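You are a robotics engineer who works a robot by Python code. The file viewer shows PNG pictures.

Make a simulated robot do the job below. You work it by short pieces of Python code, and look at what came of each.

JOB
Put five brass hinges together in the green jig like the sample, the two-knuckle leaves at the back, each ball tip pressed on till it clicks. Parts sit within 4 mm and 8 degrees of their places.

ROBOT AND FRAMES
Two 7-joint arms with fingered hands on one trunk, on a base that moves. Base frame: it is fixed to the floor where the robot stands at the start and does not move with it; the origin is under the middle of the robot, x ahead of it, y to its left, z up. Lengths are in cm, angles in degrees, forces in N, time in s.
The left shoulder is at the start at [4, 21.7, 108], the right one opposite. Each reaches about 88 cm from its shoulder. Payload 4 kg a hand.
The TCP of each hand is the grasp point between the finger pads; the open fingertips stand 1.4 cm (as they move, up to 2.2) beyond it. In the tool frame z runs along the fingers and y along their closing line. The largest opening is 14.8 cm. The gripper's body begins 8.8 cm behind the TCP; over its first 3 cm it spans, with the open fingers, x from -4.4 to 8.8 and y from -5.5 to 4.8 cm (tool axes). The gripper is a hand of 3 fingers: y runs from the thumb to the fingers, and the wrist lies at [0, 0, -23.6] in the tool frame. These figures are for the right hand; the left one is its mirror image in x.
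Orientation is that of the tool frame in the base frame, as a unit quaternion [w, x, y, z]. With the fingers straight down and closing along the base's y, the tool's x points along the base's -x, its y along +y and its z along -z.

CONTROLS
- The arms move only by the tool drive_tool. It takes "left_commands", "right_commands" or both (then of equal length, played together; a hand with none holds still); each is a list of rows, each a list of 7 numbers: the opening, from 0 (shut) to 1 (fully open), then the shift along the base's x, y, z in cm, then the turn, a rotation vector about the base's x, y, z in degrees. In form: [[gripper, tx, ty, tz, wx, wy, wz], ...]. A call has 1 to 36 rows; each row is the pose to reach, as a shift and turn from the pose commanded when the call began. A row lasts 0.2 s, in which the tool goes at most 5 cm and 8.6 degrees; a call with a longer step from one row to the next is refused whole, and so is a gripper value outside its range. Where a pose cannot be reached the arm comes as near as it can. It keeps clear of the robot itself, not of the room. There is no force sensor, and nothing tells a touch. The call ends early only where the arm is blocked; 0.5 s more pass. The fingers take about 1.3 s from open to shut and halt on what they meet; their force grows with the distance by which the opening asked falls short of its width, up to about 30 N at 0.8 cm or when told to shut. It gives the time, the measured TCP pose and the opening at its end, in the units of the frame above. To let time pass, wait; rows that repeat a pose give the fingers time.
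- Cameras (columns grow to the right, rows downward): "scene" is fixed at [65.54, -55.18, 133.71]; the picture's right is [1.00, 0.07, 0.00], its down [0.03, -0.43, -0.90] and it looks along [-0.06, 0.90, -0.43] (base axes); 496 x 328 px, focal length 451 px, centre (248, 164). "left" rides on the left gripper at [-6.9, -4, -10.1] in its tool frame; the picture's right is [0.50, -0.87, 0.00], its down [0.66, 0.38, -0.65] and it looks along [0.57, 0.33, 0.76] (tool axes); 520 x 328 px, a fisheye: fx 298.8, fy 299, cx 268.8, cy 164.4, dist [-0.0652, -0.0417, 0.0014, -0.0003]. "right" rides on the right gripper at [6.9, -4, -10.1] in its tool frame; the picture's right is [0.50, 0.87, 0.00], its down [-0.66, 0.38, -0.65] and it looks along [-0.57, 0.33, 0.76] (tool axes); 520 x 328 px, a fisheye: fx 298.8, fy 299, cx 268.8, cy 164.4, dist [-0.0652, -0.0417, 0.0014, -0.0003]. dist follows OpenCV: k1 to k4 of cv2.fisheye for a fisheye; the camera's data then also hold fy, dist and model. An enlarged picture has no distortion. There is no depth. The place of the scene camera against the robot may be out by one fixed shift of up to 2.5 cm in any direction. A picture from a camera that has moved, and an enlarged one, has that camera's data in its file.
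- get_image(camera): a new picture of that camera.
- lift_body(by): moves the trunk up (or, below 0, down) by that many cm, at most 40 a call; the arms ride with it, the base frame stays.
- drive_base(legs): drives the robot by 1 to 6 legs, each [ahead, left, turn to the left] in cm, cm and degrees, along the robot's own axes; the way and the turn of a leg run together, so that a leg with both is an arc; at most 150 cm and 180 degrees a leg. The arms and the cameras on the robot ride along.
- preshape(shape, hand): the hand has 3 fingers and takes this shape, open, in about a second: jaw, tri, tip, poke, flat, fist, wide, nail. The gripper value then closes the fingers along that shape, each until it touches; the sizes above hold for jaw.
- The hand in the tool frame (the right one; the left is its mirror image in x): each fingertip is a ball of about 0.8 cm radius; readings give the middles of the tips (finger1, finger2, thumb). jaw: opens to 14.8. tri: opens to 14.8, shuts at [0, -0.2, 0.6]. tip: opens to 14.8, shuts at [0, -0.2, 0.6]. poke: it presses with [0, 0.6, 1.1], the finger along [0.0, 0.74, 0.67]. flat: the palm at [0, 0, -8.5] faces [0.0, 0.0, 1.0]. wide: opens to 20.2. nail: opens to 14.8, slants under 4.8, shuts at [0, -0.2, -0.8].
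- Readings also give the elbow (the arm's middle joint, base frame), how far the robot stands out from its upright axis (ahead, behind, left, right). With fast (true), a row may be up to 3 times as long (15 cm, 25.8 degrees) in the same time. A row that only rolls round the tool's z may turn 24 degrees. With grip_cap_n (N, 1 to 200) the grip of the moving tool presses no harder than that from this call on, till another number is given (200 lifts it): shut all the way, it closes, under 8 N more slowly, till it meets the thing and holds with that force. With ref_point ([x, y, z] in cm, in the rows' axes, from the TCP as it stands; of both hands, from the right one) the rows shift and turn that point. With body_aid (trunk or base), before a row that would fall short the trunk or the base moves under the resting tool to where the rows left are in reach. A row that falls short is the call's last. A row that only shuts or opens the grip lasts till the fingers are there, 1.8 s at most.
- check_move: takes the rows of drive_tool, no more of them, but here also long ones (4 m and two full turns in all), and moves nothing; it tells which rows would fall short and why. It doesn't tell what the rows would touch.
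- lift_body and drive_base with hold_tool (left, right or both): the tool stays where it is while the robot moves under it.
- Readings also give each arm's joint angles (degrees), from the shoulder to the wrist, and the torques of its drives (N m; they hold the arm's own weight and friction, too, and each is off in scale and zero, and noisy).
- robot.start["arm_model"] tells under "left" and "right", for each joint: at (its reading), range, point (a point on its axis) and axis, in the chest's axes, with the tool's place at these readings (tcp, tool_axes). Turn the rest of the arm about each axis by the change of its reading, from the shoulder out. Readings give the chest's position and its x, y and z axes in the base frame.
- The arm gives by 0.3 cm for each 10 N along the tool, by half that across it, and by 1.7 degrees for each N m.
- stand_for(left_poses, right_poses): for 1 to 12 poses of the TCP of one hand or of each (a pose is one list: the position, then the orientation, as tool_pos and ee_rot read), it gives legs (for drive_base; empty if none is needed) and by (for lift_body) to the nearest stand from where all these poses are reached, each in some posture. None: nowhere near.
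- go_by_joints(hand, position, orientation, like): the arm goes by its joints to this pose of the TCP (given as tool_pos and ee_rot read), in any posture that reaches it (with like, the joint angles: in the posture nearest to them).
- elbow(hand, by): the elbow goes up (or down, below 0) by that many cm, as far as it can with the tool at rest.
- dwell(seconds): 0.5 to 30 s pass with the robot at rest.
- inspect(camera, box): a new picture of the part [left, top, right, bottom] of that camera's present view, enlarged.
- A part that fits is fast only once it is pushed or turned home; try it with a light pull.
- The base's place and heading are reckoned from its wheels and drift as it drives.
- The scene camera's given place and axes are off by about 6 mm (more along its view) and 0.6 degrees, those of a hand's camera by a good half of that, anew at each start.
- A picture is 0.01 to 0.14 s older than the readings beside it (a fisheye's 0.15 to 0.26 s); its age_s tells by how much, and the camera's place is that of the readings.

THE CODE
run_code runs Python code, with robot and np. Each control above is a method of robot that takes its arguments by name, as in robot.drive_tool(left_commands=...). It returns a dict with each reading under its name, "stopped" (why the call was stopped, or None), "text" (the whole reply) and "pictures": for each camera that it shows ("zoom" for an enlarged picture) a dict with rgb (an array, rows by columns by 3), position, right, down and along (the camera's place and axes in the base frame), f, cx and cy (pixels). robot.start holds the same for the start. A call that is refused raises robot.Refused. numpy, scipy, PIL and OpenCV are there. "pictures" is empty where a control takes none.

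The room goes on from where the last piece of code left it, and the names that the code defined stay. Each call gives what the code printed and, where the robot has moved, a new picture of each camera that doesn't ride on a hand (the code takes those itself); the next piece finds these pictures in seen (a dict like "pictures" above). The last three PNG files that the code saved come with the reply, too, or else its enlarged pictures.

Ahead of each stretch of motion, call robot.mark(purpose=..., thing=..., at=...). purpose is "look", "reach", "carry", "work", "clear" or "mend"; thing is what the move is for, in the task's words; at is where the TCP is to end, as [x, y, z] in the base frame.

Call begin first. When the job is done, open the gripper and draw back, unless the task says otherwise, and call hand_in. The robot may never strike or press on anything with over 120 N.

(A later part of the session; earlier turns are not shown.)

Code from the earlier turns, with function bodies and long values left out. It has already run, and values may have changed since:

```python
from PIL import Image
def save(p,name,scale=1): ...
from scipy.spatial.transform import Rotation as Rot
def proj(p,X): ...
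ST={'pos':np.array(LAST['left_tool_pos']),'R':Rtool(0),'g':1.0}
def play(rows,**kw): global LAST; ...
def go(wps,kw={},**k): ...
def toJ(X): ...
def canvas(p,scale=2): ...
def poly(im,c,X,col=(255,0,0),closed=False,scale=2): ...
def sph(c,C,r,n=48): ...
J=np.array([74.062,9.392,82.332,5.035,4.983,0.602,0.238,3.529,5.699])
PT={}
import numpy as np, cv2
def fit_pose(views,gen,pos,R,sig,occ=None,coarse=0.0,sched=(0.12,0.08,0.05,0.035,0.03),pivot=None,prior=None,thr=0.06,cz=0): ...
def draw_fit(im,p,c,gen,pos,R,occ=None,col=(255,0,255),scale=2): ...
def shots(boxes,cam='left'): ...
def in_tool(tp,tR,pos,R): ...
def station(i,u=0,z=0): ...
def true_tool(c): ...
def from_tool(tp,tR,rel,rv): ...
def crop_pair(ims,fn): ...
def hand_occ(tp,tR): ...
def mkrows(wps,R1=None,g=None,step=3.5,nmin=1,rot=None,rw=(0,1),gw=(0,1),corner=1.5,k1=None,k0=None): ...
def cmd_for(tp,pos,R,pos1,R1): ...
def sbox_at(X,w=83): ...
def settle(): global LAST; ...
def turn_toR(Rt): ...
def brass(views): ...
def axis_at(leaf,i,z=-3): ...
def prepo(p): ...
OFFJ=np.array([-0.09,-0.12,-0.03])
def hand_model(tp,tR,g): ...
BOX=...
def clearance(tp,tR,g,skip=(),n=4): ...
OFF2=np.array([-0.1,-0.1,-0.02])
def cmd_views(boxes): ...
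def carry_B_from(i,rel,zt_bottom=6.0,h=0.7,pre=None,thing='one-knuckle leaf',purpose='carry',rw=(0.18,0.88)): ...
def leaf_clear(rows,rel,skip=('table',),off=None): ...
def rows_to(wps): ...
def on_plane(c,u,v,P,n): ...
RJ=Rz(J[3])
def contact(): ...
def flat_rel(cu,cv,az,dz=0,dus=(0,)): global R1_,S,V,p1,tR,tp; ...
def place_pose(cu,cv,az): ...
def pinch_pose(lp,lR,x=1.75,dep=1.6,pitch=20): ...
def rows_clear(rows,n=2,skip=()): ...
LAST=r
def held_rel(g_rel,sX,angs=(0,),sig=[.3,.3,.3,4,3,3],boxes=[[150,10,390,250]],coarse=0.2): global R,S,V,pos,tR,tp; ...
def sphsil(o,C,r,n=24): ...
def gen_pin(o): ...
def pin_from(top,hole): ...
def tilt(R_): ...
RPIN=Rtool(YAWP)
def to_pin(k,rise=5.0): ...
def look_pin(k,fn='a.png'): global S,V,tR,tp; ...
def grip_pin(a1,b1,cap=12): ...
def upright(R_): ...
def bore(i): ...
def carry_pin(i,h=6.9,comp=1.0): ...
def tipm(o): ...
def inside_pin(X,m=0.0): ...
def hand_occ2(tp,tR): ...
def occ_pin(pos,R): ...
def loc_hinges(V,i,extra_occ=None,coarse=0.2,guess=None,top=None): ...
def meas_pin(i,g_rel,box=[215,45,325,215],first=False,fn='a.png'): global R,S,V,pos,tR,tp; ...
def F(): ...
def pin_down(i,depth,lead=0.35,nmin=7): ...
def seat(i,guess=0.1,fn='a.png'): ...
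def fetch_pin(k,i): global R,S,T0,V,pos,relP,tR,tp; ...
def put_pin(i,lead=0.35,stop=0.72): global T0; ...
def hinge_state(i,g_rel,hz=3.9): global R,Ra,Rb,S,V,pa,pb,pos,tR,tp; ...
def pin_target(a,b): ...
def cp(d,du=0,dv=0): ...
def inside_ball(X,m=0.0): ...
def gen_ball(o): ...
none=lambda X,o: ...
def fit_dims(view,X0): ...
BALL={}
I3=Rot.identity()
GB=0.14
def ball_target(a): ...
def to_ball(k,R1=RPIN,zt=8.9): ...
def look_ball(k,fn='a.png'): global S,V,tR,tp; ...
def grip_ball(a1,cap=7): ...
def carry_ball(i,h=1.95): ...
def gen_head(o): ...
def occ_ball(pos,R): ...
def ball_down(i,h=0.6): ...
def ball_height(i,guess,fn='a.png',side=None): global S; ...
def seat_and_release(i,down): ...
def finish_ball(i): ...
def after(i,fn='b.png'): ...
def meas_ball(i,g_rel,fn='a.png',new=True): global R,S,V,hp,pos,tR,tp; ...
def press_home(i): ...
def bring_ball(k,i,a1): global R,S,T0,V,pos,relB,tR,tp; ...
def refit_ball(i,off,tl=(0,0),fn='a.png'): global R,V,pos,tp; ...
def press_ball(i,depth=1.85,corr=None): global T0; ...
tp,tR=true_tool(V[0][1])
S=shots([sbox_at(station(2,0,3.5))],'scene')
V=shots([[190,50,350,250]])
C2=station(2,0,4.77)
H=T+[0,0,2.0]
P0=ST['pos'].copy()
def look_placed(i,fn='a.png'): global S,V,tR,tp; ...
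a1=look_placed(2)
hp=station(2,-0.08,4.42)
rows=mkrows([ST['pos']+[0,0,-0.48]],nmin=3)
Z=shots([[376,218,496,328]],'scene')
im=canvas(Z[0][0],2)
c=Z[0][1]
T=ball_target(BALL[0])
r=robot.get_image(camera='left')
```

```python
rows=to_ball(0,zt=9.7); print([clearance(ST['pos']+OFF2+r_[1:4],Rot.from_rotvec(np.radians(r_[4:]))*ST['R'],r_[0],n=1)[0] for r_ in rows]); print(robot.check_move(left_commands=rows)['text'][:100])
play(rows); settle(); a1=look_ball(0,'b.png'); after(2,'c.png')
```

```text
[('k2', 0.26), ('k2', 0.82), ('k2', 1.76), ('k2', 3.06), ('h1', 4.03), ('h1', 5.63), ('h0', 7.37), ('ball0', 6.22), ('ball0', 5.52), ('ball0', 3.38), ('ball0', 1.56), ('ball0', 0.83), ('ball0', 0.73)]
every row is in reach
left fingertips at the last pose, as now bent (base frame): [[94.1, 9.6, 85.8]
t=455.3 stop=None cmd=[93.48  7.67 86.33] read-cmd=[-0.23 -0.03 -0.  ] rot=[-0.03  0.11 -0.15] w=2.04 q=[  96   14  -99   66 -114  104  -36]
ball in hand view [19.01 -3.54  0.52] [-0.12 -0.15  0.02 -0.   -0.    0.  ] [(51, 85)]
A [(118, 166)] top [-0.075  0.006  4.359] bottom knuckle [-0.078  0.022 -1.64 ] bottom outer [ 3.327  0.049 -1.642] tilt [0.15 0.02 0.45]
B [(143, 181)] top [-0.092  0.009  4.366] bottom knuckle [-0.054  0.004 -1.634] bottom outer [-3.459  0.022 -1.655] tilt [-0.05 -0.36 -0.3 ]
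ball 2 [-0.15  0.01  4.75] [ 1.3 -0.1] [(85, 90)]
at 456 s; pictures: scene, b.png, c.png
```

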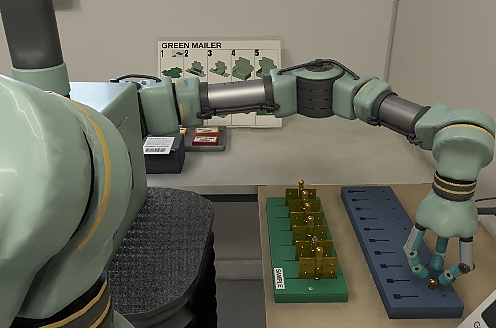

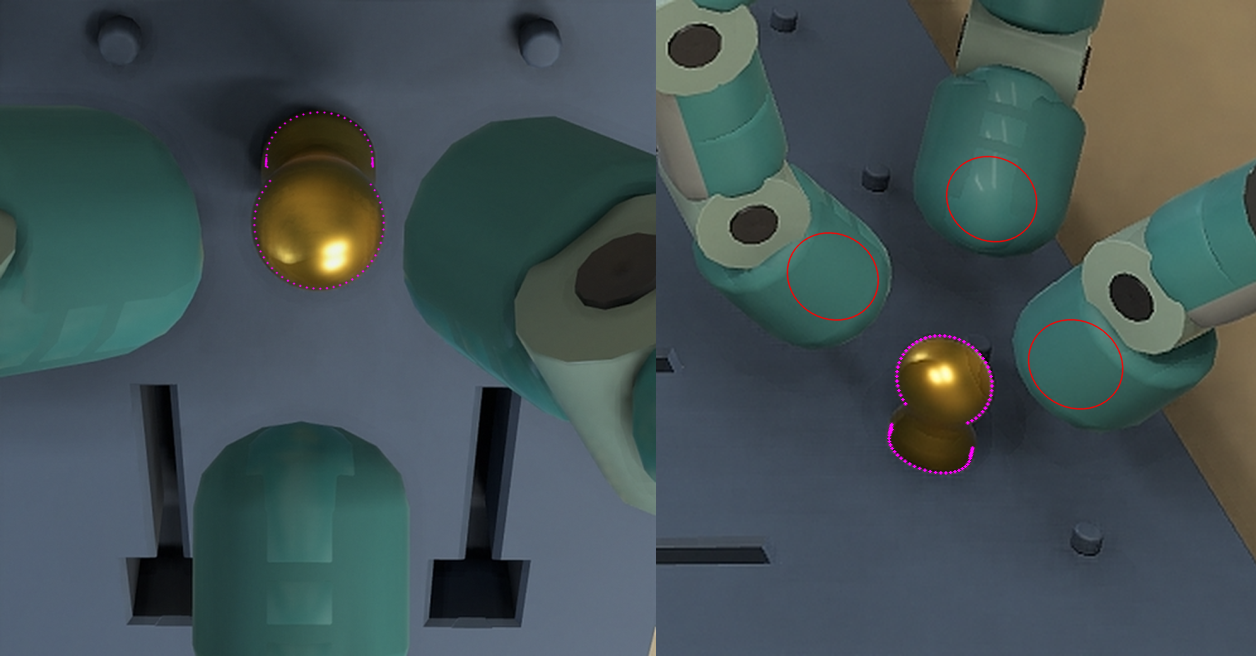

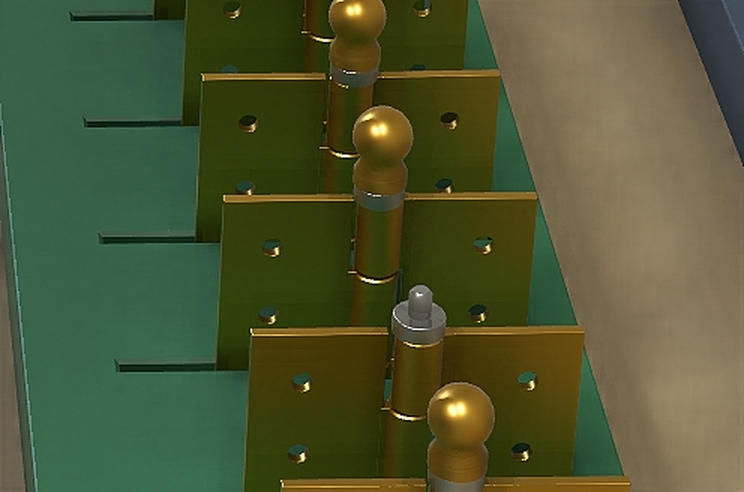

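```python
grip_ball(a1*0.75+BALL[0]*0.25)
V=cmd_views([[225,120,315,210]]); tp,tR=true_tool(V[0][1]); S=shots([sbox_at(a1+[0,0,1])],'scene'); occ=hand_occ(tp,tR)
pos,R,inf=fit_pose(brass(V),gen_ball,a1,I3,[.2,.2,.03,1,1,.01],occ,coarse=0.25,sched=(0.08,0.05,0.03,0.02),pivot=a1+[0,0,1.2]); relB=in_tool(tp,tR,pos,R); print(toJ(pos).round(2),tilt(R),inf['inl'],relB)
im=canvas(V[0][0]); draw_fit(im,*V[0],gen_ball,pos,R,occ)
crop_pair([cv2.resize(im,(656,656),interpolation=cv2.INTER_AREA),canvas(S[0][0],4)[330:986,660:1320]],'a.png')
```

```text
t=458.3 stop=None cmd=[93.39  7.56 84.35] read-cmd=[-0.29  0.    0.  ] rot=[-0.03  0.11  0.1 ] w=0.84 q=[  94   14  -99   66 -115  102  -35]
[[-1.05, 0.56, 0.64], [0.99, 0.6, 0.6], [0.0, -1.1, 0.59]] 0.84
[18.81 -3.42  0.52] [ 0.2 -0.1] [(30, 38)] (array([-0.156,  0.196, -1.64 ]), array([  0.1 ,   0.17, -35.  ]))
at 459 s; pictures: scene, a.png
```

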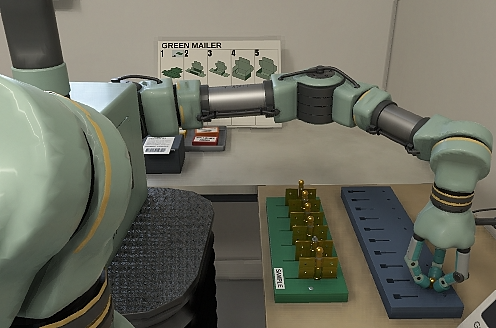

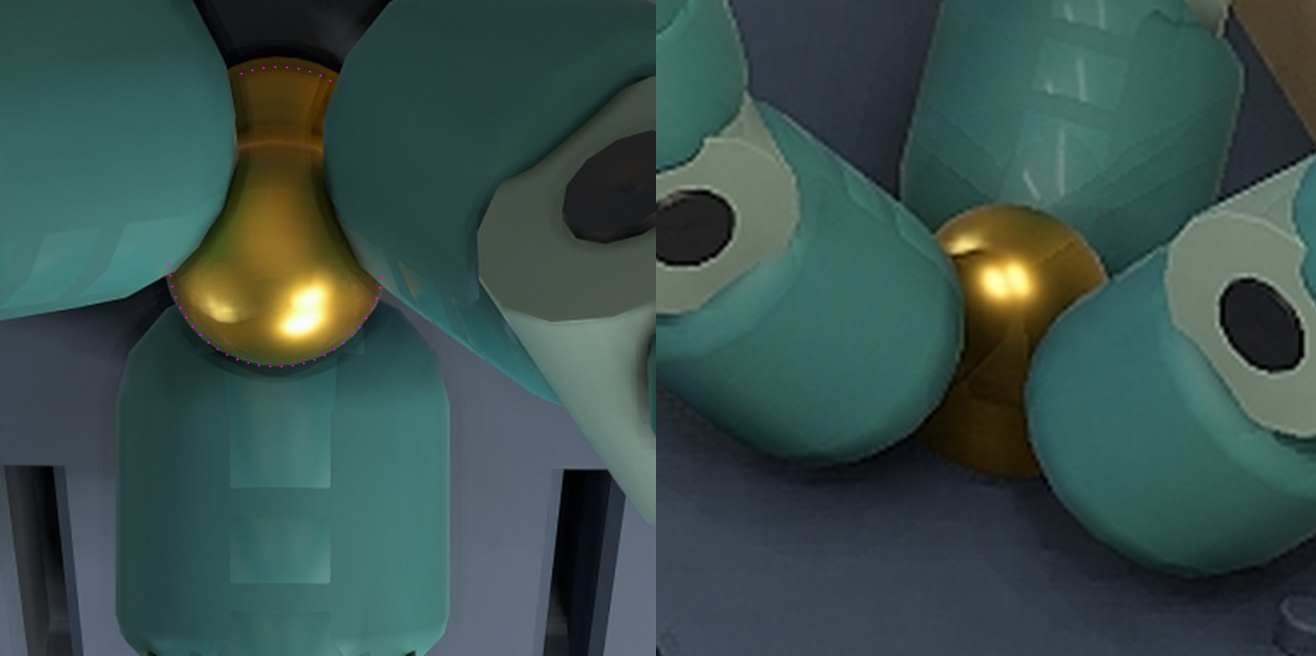

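```python
relB=(relB[0]+[0.12,-0.06,0.15],relB[1]); pos,R=from_tool(tp,tR,*relB)
del BOX['ball0']; OFFJ_old=OFFJ.copy(); OFFJ=np.array([0.0,-0.04,-0.05])
rows=carry_ball(1,h=1.75); print([clearance(ST['pos']+OFF2+r_[1:4],ST['R'],0.06,n=1)[0] for r_ in rows])
play(rows,grip_cap_n=12); settle(); T0=LAST['left_joint torques']; print(LAST['left_fingertips'])
relB=meas_ball(1,relB)
```

```text
[('tray', 0.4), ('tray', 1.27), ('tray', 3.18), ('tray', 5.72), ('tray', 6.97), ('tray', 7.02), ('h0', 6.43), ('h0', 4.68), ('k0', 3.64), ('k0', 2.74), ('k1', 2.08), ('k1', 1.75), ('k1', 1.07), ('k1', 0.97)]
t=461.9 stop=None cmd=[73.73 14.21 89.9 ] read-cmd=[-0.37 -0.   -0.01] rot=[-0.03  0.11  0.1 ] w=0.85 q=[ 100   38  -92  122 -115  109   -6]
[[-1.0, 0.62, 0.56], [0.99, 0.6, 0.6], [0.0, -1.1, 0.59]]
head by scene [0.01 0.   4.46] [(86, 128)]
   [-0.49 -0.2   0.  ] [0.42 0.1  1.65] [0.4 0.2] 0.06 0.41 [(13, 48)] [(23, 36), (15, 41)]
   [-0.17 -0.07 -0.  ] [0.31 0.   1.88] [-0.4 -0. ] 0.22 0.45 [(51, 84)] [(34, 37), (3, 40)]
   [-0.11 -0.06 -0.01] [0.1  0.01 1.62] [-4.6  0.4] 0.22 0.49 [(54, 96)] [(34, 39), (15, 41)]
   [ 0.11 -0.06  0.  ] [-0.08  0.02  1.68] [-3.2 -0.2] 0.2 0.54 [(64, 119)] [(36, 39), (24, 42)]
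   [ 0.11 -0.06  0.01] [-0.08  0.02  1.68] [-3.2 -0.2] 0.2 0.54 [(64, 119)] [(36, 39), (25, 42)]
   [ 0.28 -0.02 -0.  ] [-0.18 -0.01  1.79] [-2.4  0.4] 0.14 0.47 [(71, 132)] [(34, 37), (12, 41)]
base - head [-0.08  0.02  1.68] tilt [-3.2 -0.2] [-0.071  0.11  -1.546]
at 462 s; pictures: scene, a.png
```

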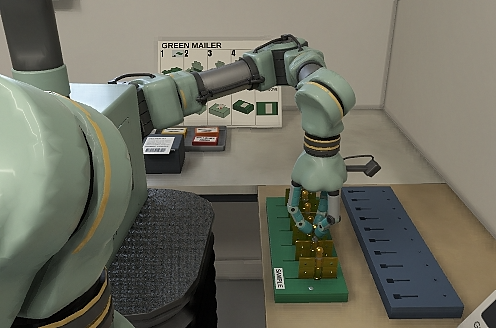

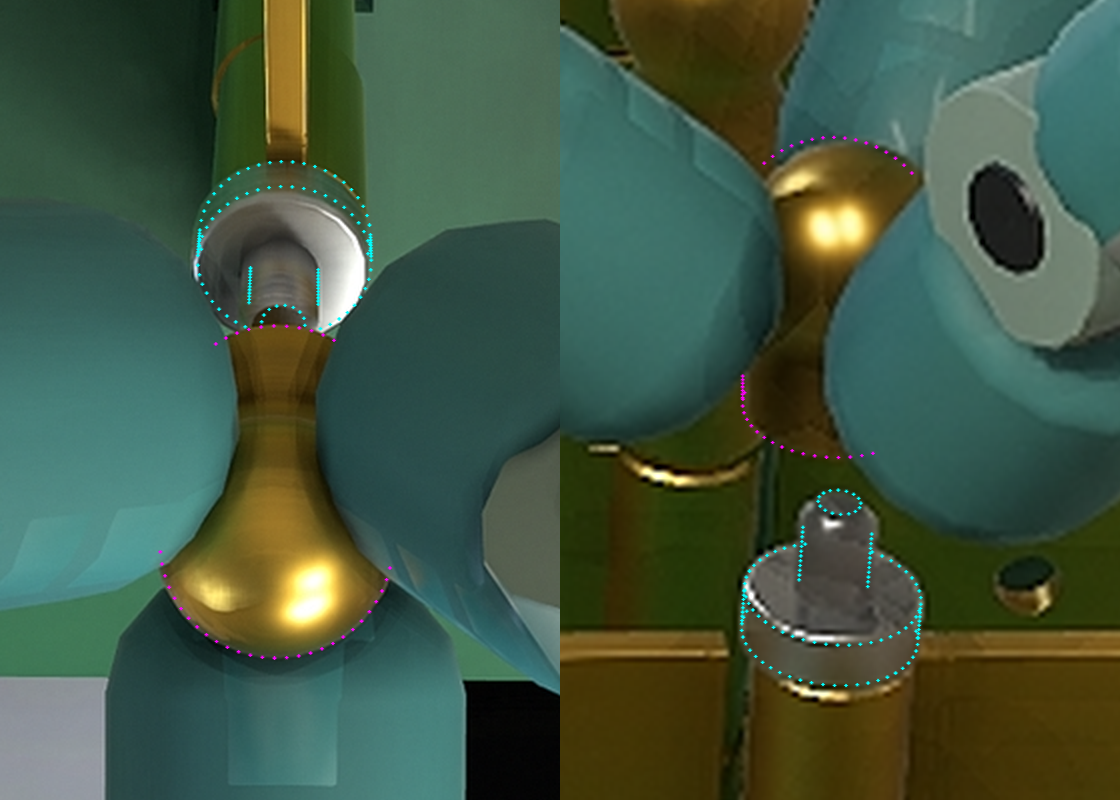

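```python
T0=LAST['left_joint torques']
def cp(h): return cmd_for(tp,pos,R,hp+[0,0,h],R)[0]
robot.mark(purpose='carry',thing='ball tip',at=cp(0.35).tolist())
go([cp(1.22),cp(0.6)],nmin=6,corner=0.1,k0=3,k1=2.5); f=F(); print('on the stud',f)
if np.linalg.norm(f)>2.8: print('not on'); ball_height(1,0.8,side=True)
else:
    robot.mark(purpose='work',thing='ball tip',at=(ST['pos']+[0,0,-0.8]).tolist())
    go([ST['pos']+[0,0,-1.85]],nmin=6,kw=dict(grip_cap_n=14)); f=F(); print('press',f,LAST['left_fingertips']); ball_height(1,0.35,side=False)
```

```text
t=463.9 stop=None cmd=[73.81 14.2  88.82] read-cmd=[-0.24 -0.03  0.27] rot=[0.  0.  0.1] w=0.86 q=[ 100   38  -92  122 -116  108   -5]
on the stud [0.1 0.3 4.5]
not on
ball base [ 0.13 -0.01  5.32] over head 0.86 [-0.1  0. ] [(28, 32)]
at 464 s; pictures: scene, a.png
```

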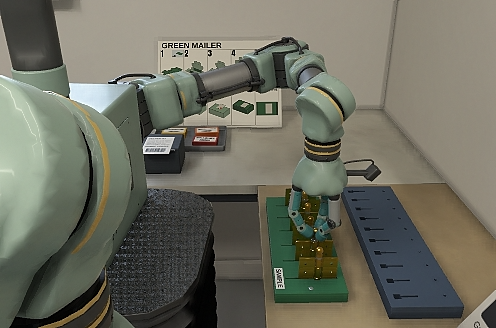

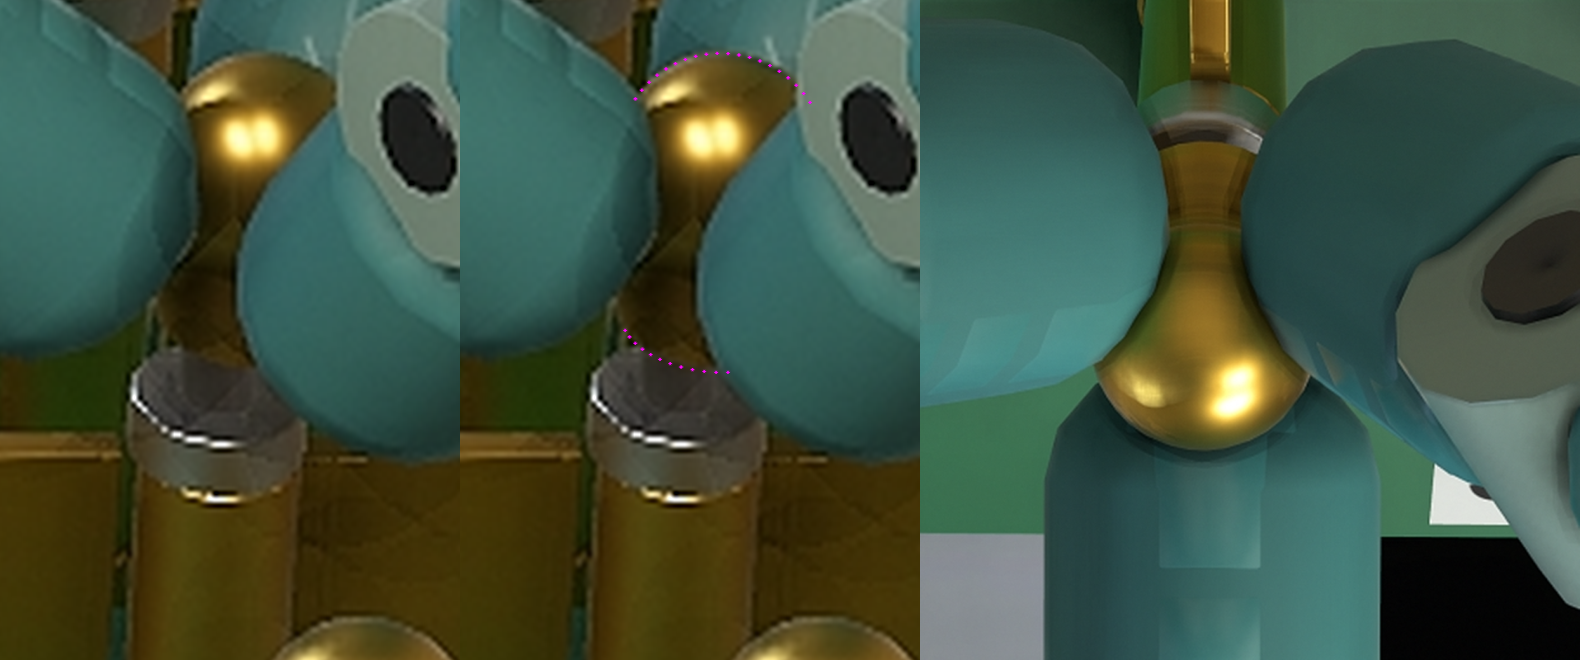

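```python
P0=ST['pos'].copy(); sh=RJ.apply([-0.12,-0.02,0])
robot.mark(purpose='mend',thing='ball tip',at=(P0+sh).tolist())
rows=[[0,*map(float,sh*f+[0,0,z]),0,0,0] for f,z in ((0.2,0.25),(0.7,0.36),(1,0.32),(1,0.18),(1,0.05),(1,0))]
play(rows); f=F(); print(f)
if np.linalg.norm(f)>2.5: print('not on'); ball_height(1,0.8,side=True)
else:
    robot.mark(purpose='work',thing='ball tip',at=(ST['pos']+[0,0,-0.8]).tolist())
    go([ST['pos']+[0,0,-1.85]],nmin=6,kw=dict(grip_cap_n=14)); f=F(); print('press',f,LAST['left_fingertips']); ball_height(1,0.35,side=False)
```

```text
t=465.4 stop=None cmd=[73.69 14.17 88.82] read-cmd=[-0.32 -0.02  0.02] rot=[-0.03  0.11  0.1 ] w=0.86 q=[  99   37  -92  122 -116  108   -5]
[-0.2  0.6  1.4]
t=467.1 stop=None cmd=[73.69 14.17 86.97] read-cmd=[-0.35 -0.02  0.7 ] rot=[ 0.    0.   -0.04] w=0.98 q=[  98   38  -93  122 -118  107   -4]
press [-2.5  0.1 16.3] [[-1.1, 0.77, 0.45], [0.93, 0.29, 0.42], [-0.02, -0.88, 0.56]]
ball base [0.01 0.   4.74] over head 0.28 [ 0. -0.] [(25, 48)]
at 467 s; pictures: scene, a.png
```

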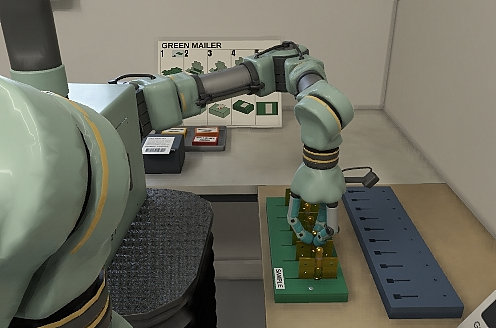

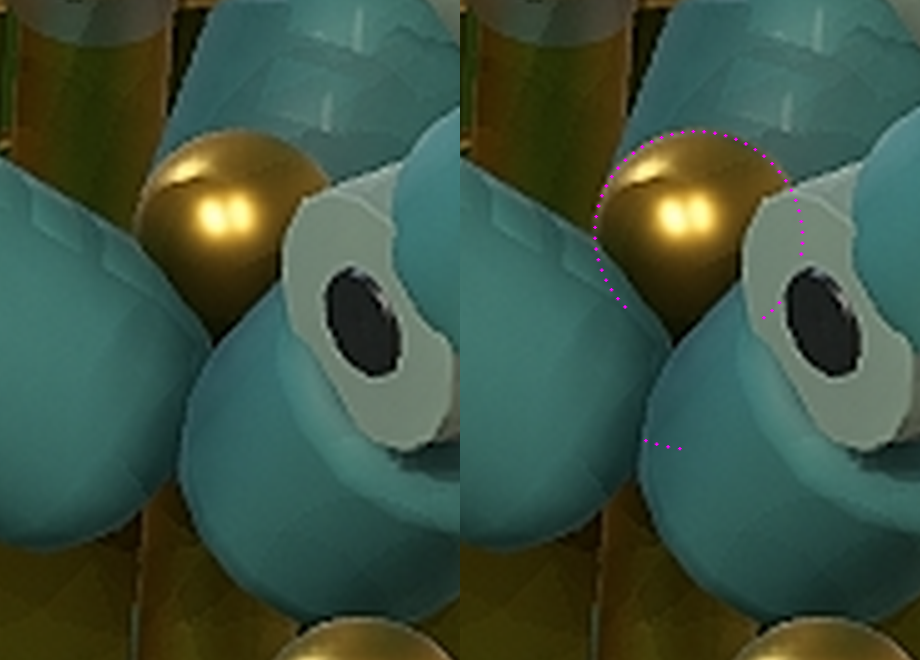

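```python
go([ST['pos']+[0,0,1.4]],nmin=5,kw=dict(grip_cap_n=9)); settle(); print('pull',F(),LAST['left_fingertips'])
S=shots([sbox_at(station(1,0,5.5))],'scene'); p,c=S[0]; u,v=(proj(c,hp+[0,0,0.5])[0]*5).astype(int)
crop_pair([canvas(p,5)[v-330:v+330,u-300:u+300],cv2.resize(canvas(shots([[225,110,315,200]])[0][0]),(660,660),interpolation=cv2.INTER_AREA)],'a.png')
```

```text
t=468.5 stop=None cmd=[73.69 14.17 88.37] read-cmd=[-0.23 -0.01 -0.01] rot=[0.  0.  0.1] w=0.85 q=[  99   37  -93  122 -117  107   -4]
pull [ 0.2  0.5 -0.1] [[-1.1, 0.61, 0.57], [0.92, 0.55, 0.52], [-0.02, -0.88, 0.56]]
at 469 s; pictures: scene, a.png
```

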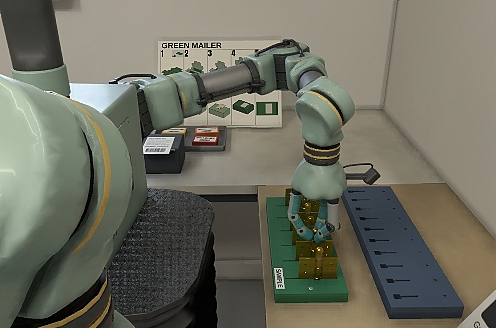

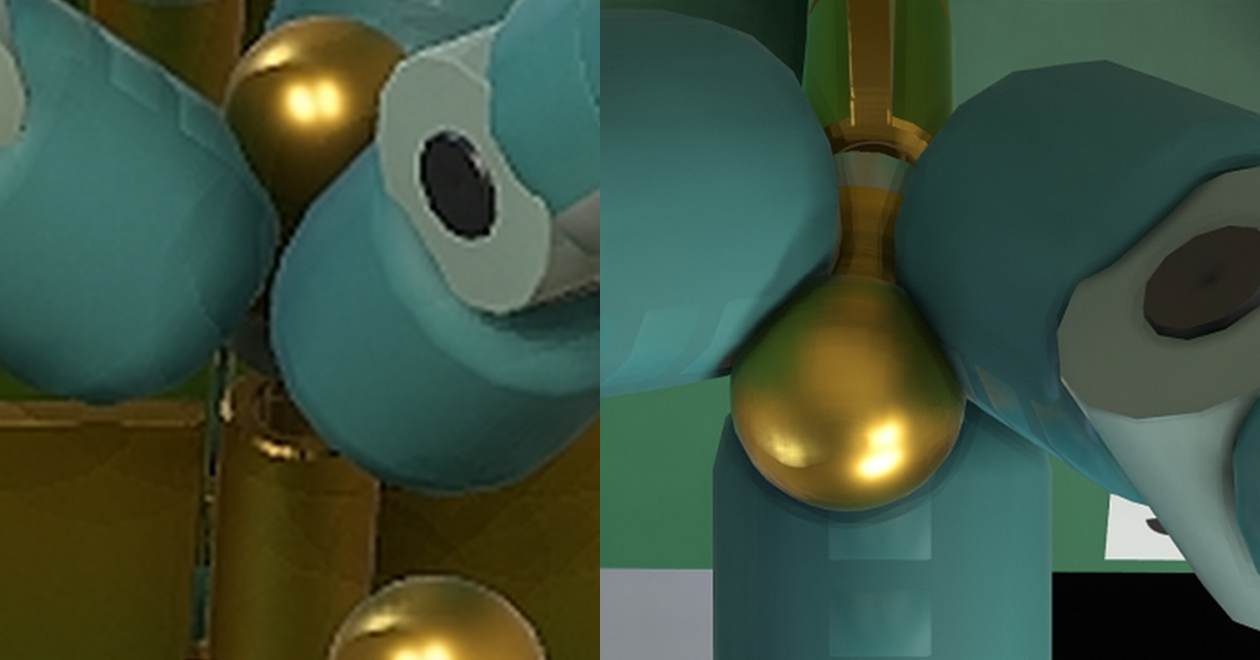

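```python
print(ST['pos'],ST['g'],LAST['time'])
finish_ball(1)
S=shots([sbox_at(station(1,0,5.5))],'scene'); save(S[0][0],'a.png',2)
```

```text
[73.68997267 14.17148046 88.37468749] 0.0 469.1
t=470.9 stop=None cmd=[73.69 14.17 88.1 ] read-cmd=[-0.25  0.1  -0.05] rot=[-0.03  0.11  0.1 ] w=3.1 q=[  98   38  -93  122 -117  107   -4]
[ 0.1  0.1 -0.2] [[-2.07, 1.18, 0.59], [1.9, 1.19, 0.59], [0.02, -2.43, 0.61]]
at 471 s; pictures: scene, a.png
```

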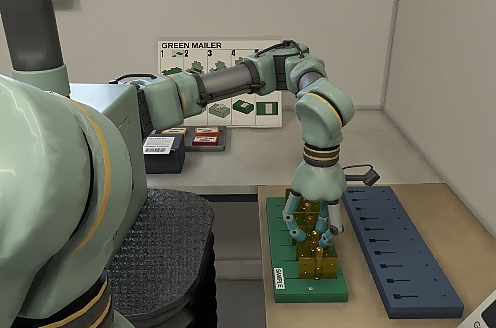

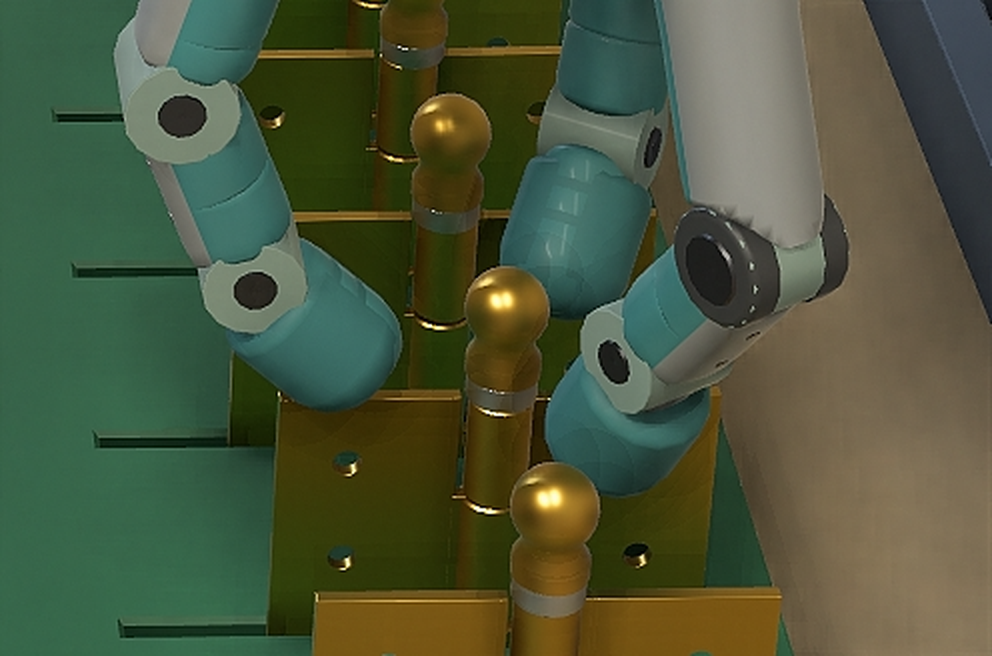

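```python
P0=ST['pos'].copy(); H=station(2.6,1.5,19)
robot.mark(purpose='clear',thing='hinges',at=H.tolist())
rows=mkrows([P0+[0,0,6],H],g=1.0,gw=(0.4,1.0),corner=2.5,step=3.0,nmin=9)
print([clearance(ST['pos']+OFF2+r_[1:4],ST['R'],r_[0],n=1)[0] for r_ in rows]); print(robot.check_move(left_commands=rows)['text'][:80])
play(rows,grip_cap_n=200); settle()
for i in range(1,6):
    print('--- station',i); after(i,'c.png')
Z=shots([[255,170,365,310]],'scene'); save(Z[0][0],'a.png',2.5)
Z2=shots([[110,0,420,170]]); save(Z2[0][0],'b.png',2.5)
```

```text
[('h1', 0.32), ('k1', 0.64), ('k1', 2.26), ('k1', 4.45), ('k1', 6.36), ('k1', 8.22), ('k3', 9.9), ('k1', 11.11), ('k4', 11.67), ('k1', 11.91)]
every row is in reach
left fingertips at the last pose, as now bent (base frame)
t=473.5 stop=None cmd=[ 74.36  22.37 101.16] read-cmd=[-0.17 -0.05  0.04] rot=[-0.03  0.11  0.1 ] w=13.17 q=[ 117   48  -93  114 -108  121  -28]
--- station 1
A [(121, 176)] top [ 0.037 -0.005  4.354] bottom knuckle [ 0.073  0.016 -1.646] bottom outer [ 3.477  0.053 -1.626] tilt [ 0.19 -0.34  0.64]
B [(139, 164)] top [0.021 0.005 4.398] bottom knuckle [ 0.06   0.018 -1.601] bottom outer [-3.345  0.033 -1.623] tilt [ 0.12 -0.37 -0.26]
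ball 1 [ 0.07 -0.01  4.79] [-0.7  0.1] [(85, 89)]
--- station 2
A [(111, 166)] top [-0.082  0.005  4.358] bottom knuckle [-0.073  0.018 -1.642] bottom outer [ 3.332  0.04  -1.637] tilt [ 0.13 -0.09  0.36]
B [(142, 181)] top [-0.098  0.012  4.368] bottom knuckle [-0.054  0.013 -1.632] bottom outer [-3.459  0.027 -1.657] tilt [ 0.01 -0.42 -0.23]
ball 2 [-0.15  0.01  4.75] [ 1.6 -0.1] [(84, 90)]
--- station 3
A [(111, 172)] top [-0.08   0.006  4.358] bottom knuckle [-0.029  0.034 -1.642] bottom outer [ 3.376  0.065 -1.612] tilt [ 0.27 -0.49  0.52]
B [(140, 183)] top [-0.076  0.009  4.361] bottom knuckle [-0.04   0.032 -1.639] bottom outer [-3.445  0.052 -1.659] tilt [ 0.22 -0.34 -0.34]
ball 3 [-0.05  0.    4.76] [ 1.6 -0.1] [(85, 90)]
--- station 4
A [(124, 196)] top [ 4.800e-02 -2.000e-03  4.415e+00] bottom knuckle [ 0.034  0.029 -1.585] bottom outer [ 3.439  0.039 -1.592] tilt [0.3  0.13 0.17]
B [(124, 152)] top [5.600e-02 1.000e-03 4.429e+00] bottom knuckle [ 0.11   0.007 -1.571] bottom outer [-3.295  0.023 -1.602] tilt [ 0.06 -0.51 -0.27]
ball 4 [ 0.08 -0.01  4.8 ] [-1.5  0.1] [(84, 90)]
--- station 5
A [(105, 163)] top [-0.094  0.008  4.386] bottom knuckle [-0.079  0.018 -1.614] bottom outer [ 3.326  0.017 -1.606] tilt [ 0.1  -0.15 -0.02]
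B [(151, 186)] top [-0.201  0.026  4.386] bottom knuckle [-0.177  0.034 -1.614] bottom outer [-3.582  0.042 -1.628] tilt [ 0.08 -0.23 -0.14]
ball 5 [-0.14  0.01  4.75] [-0.2  0. ] [(85, 90)]
at 474 s; pictures: scene, c.png, a.png, b.png
```

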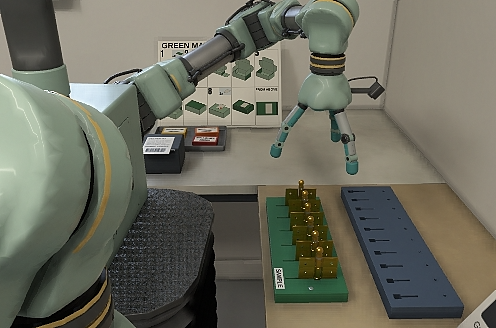

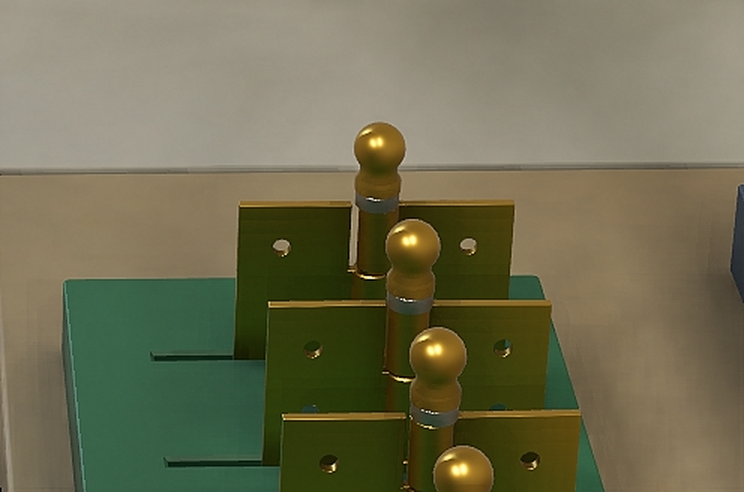

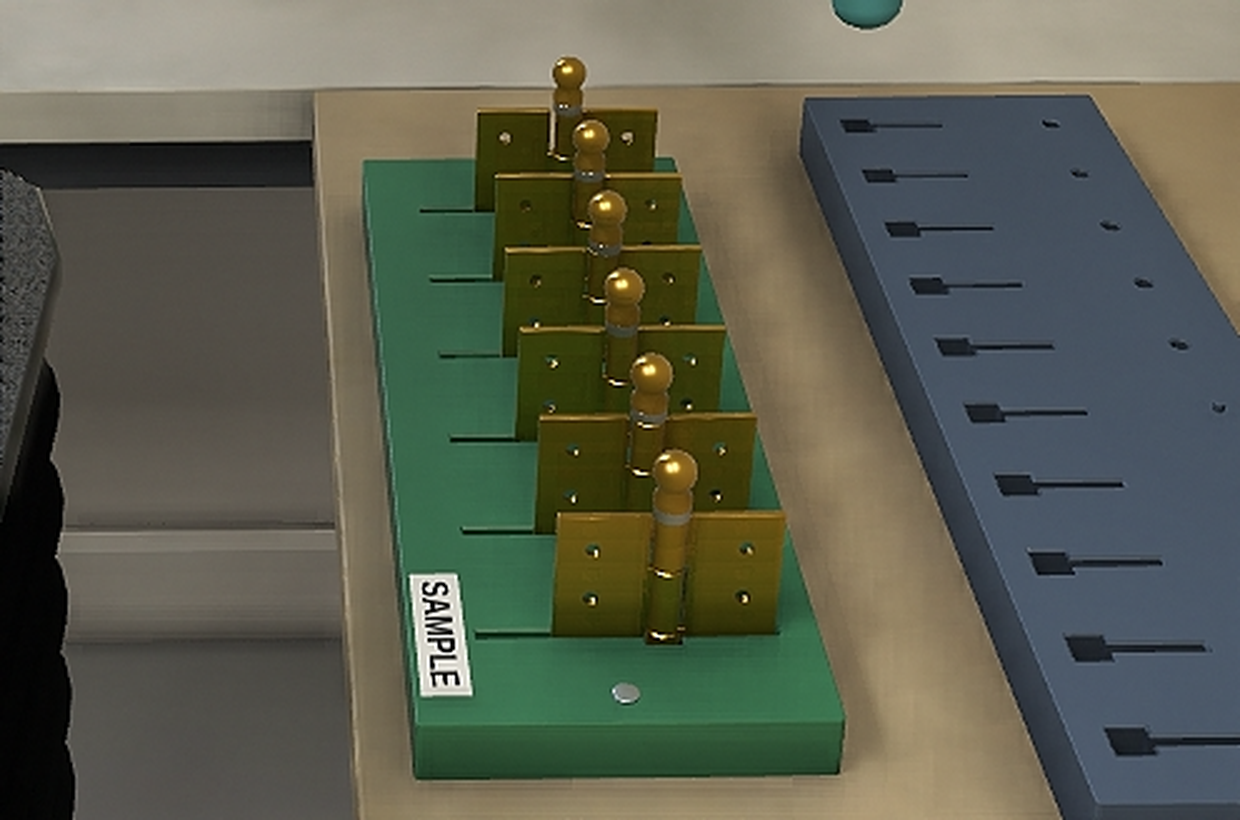

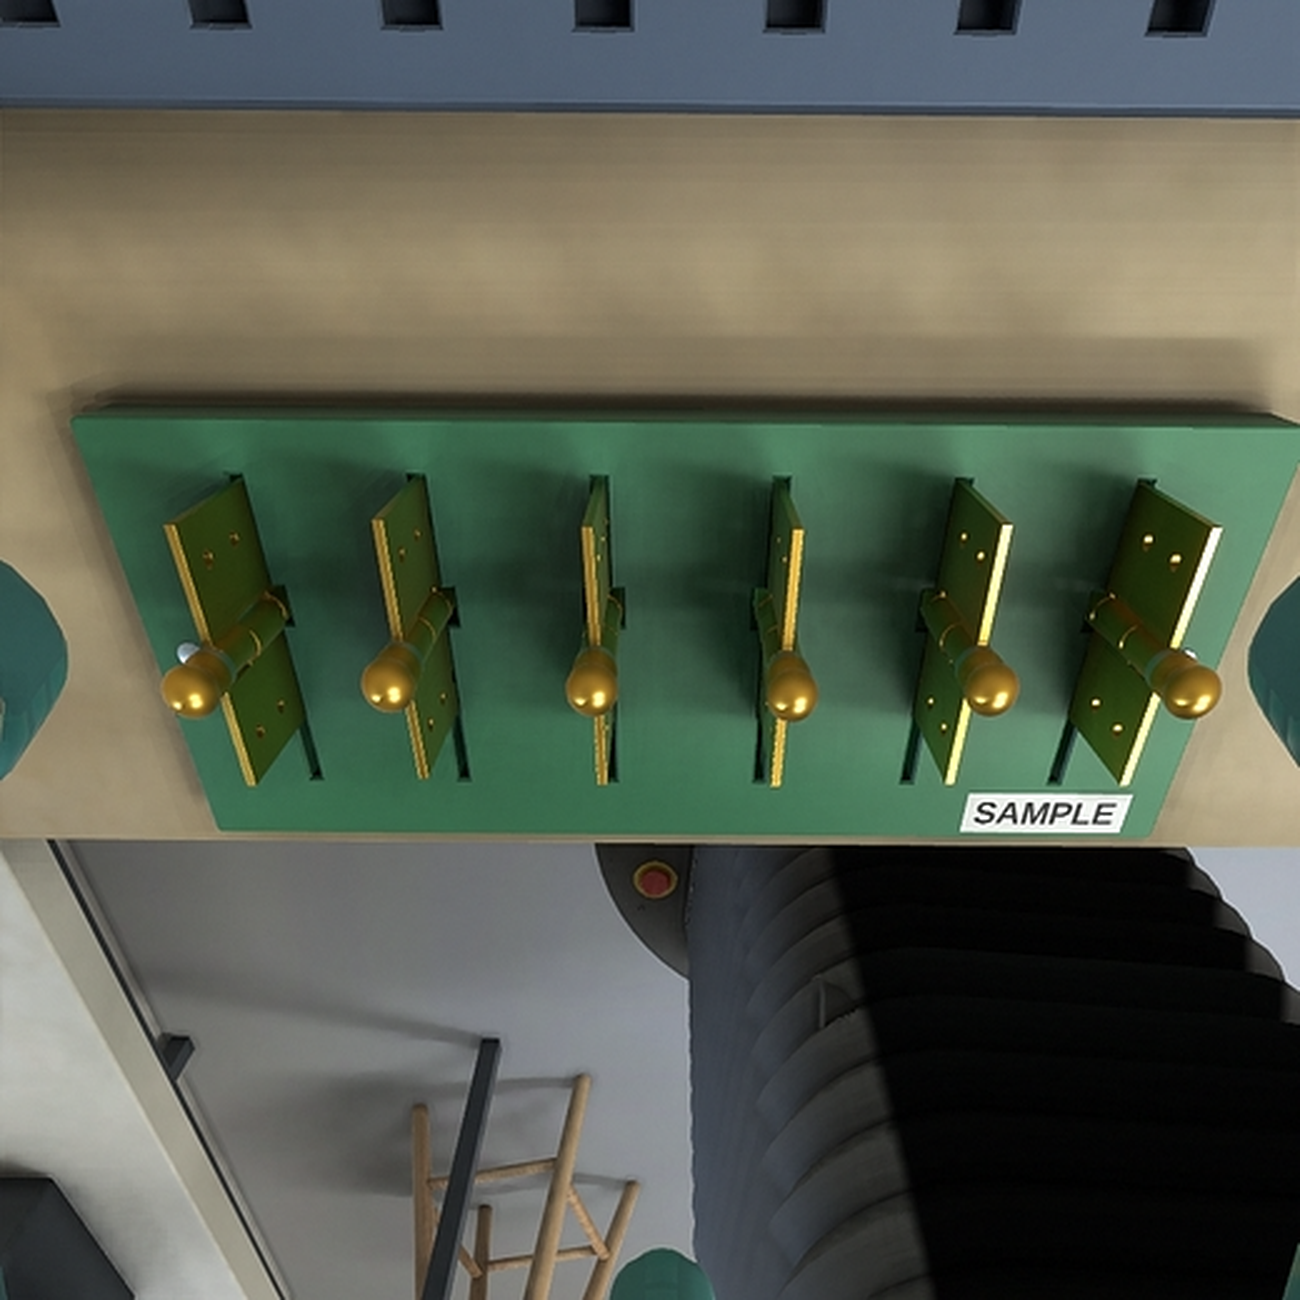

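Request:
hand_in()

```text
Handed in.
```

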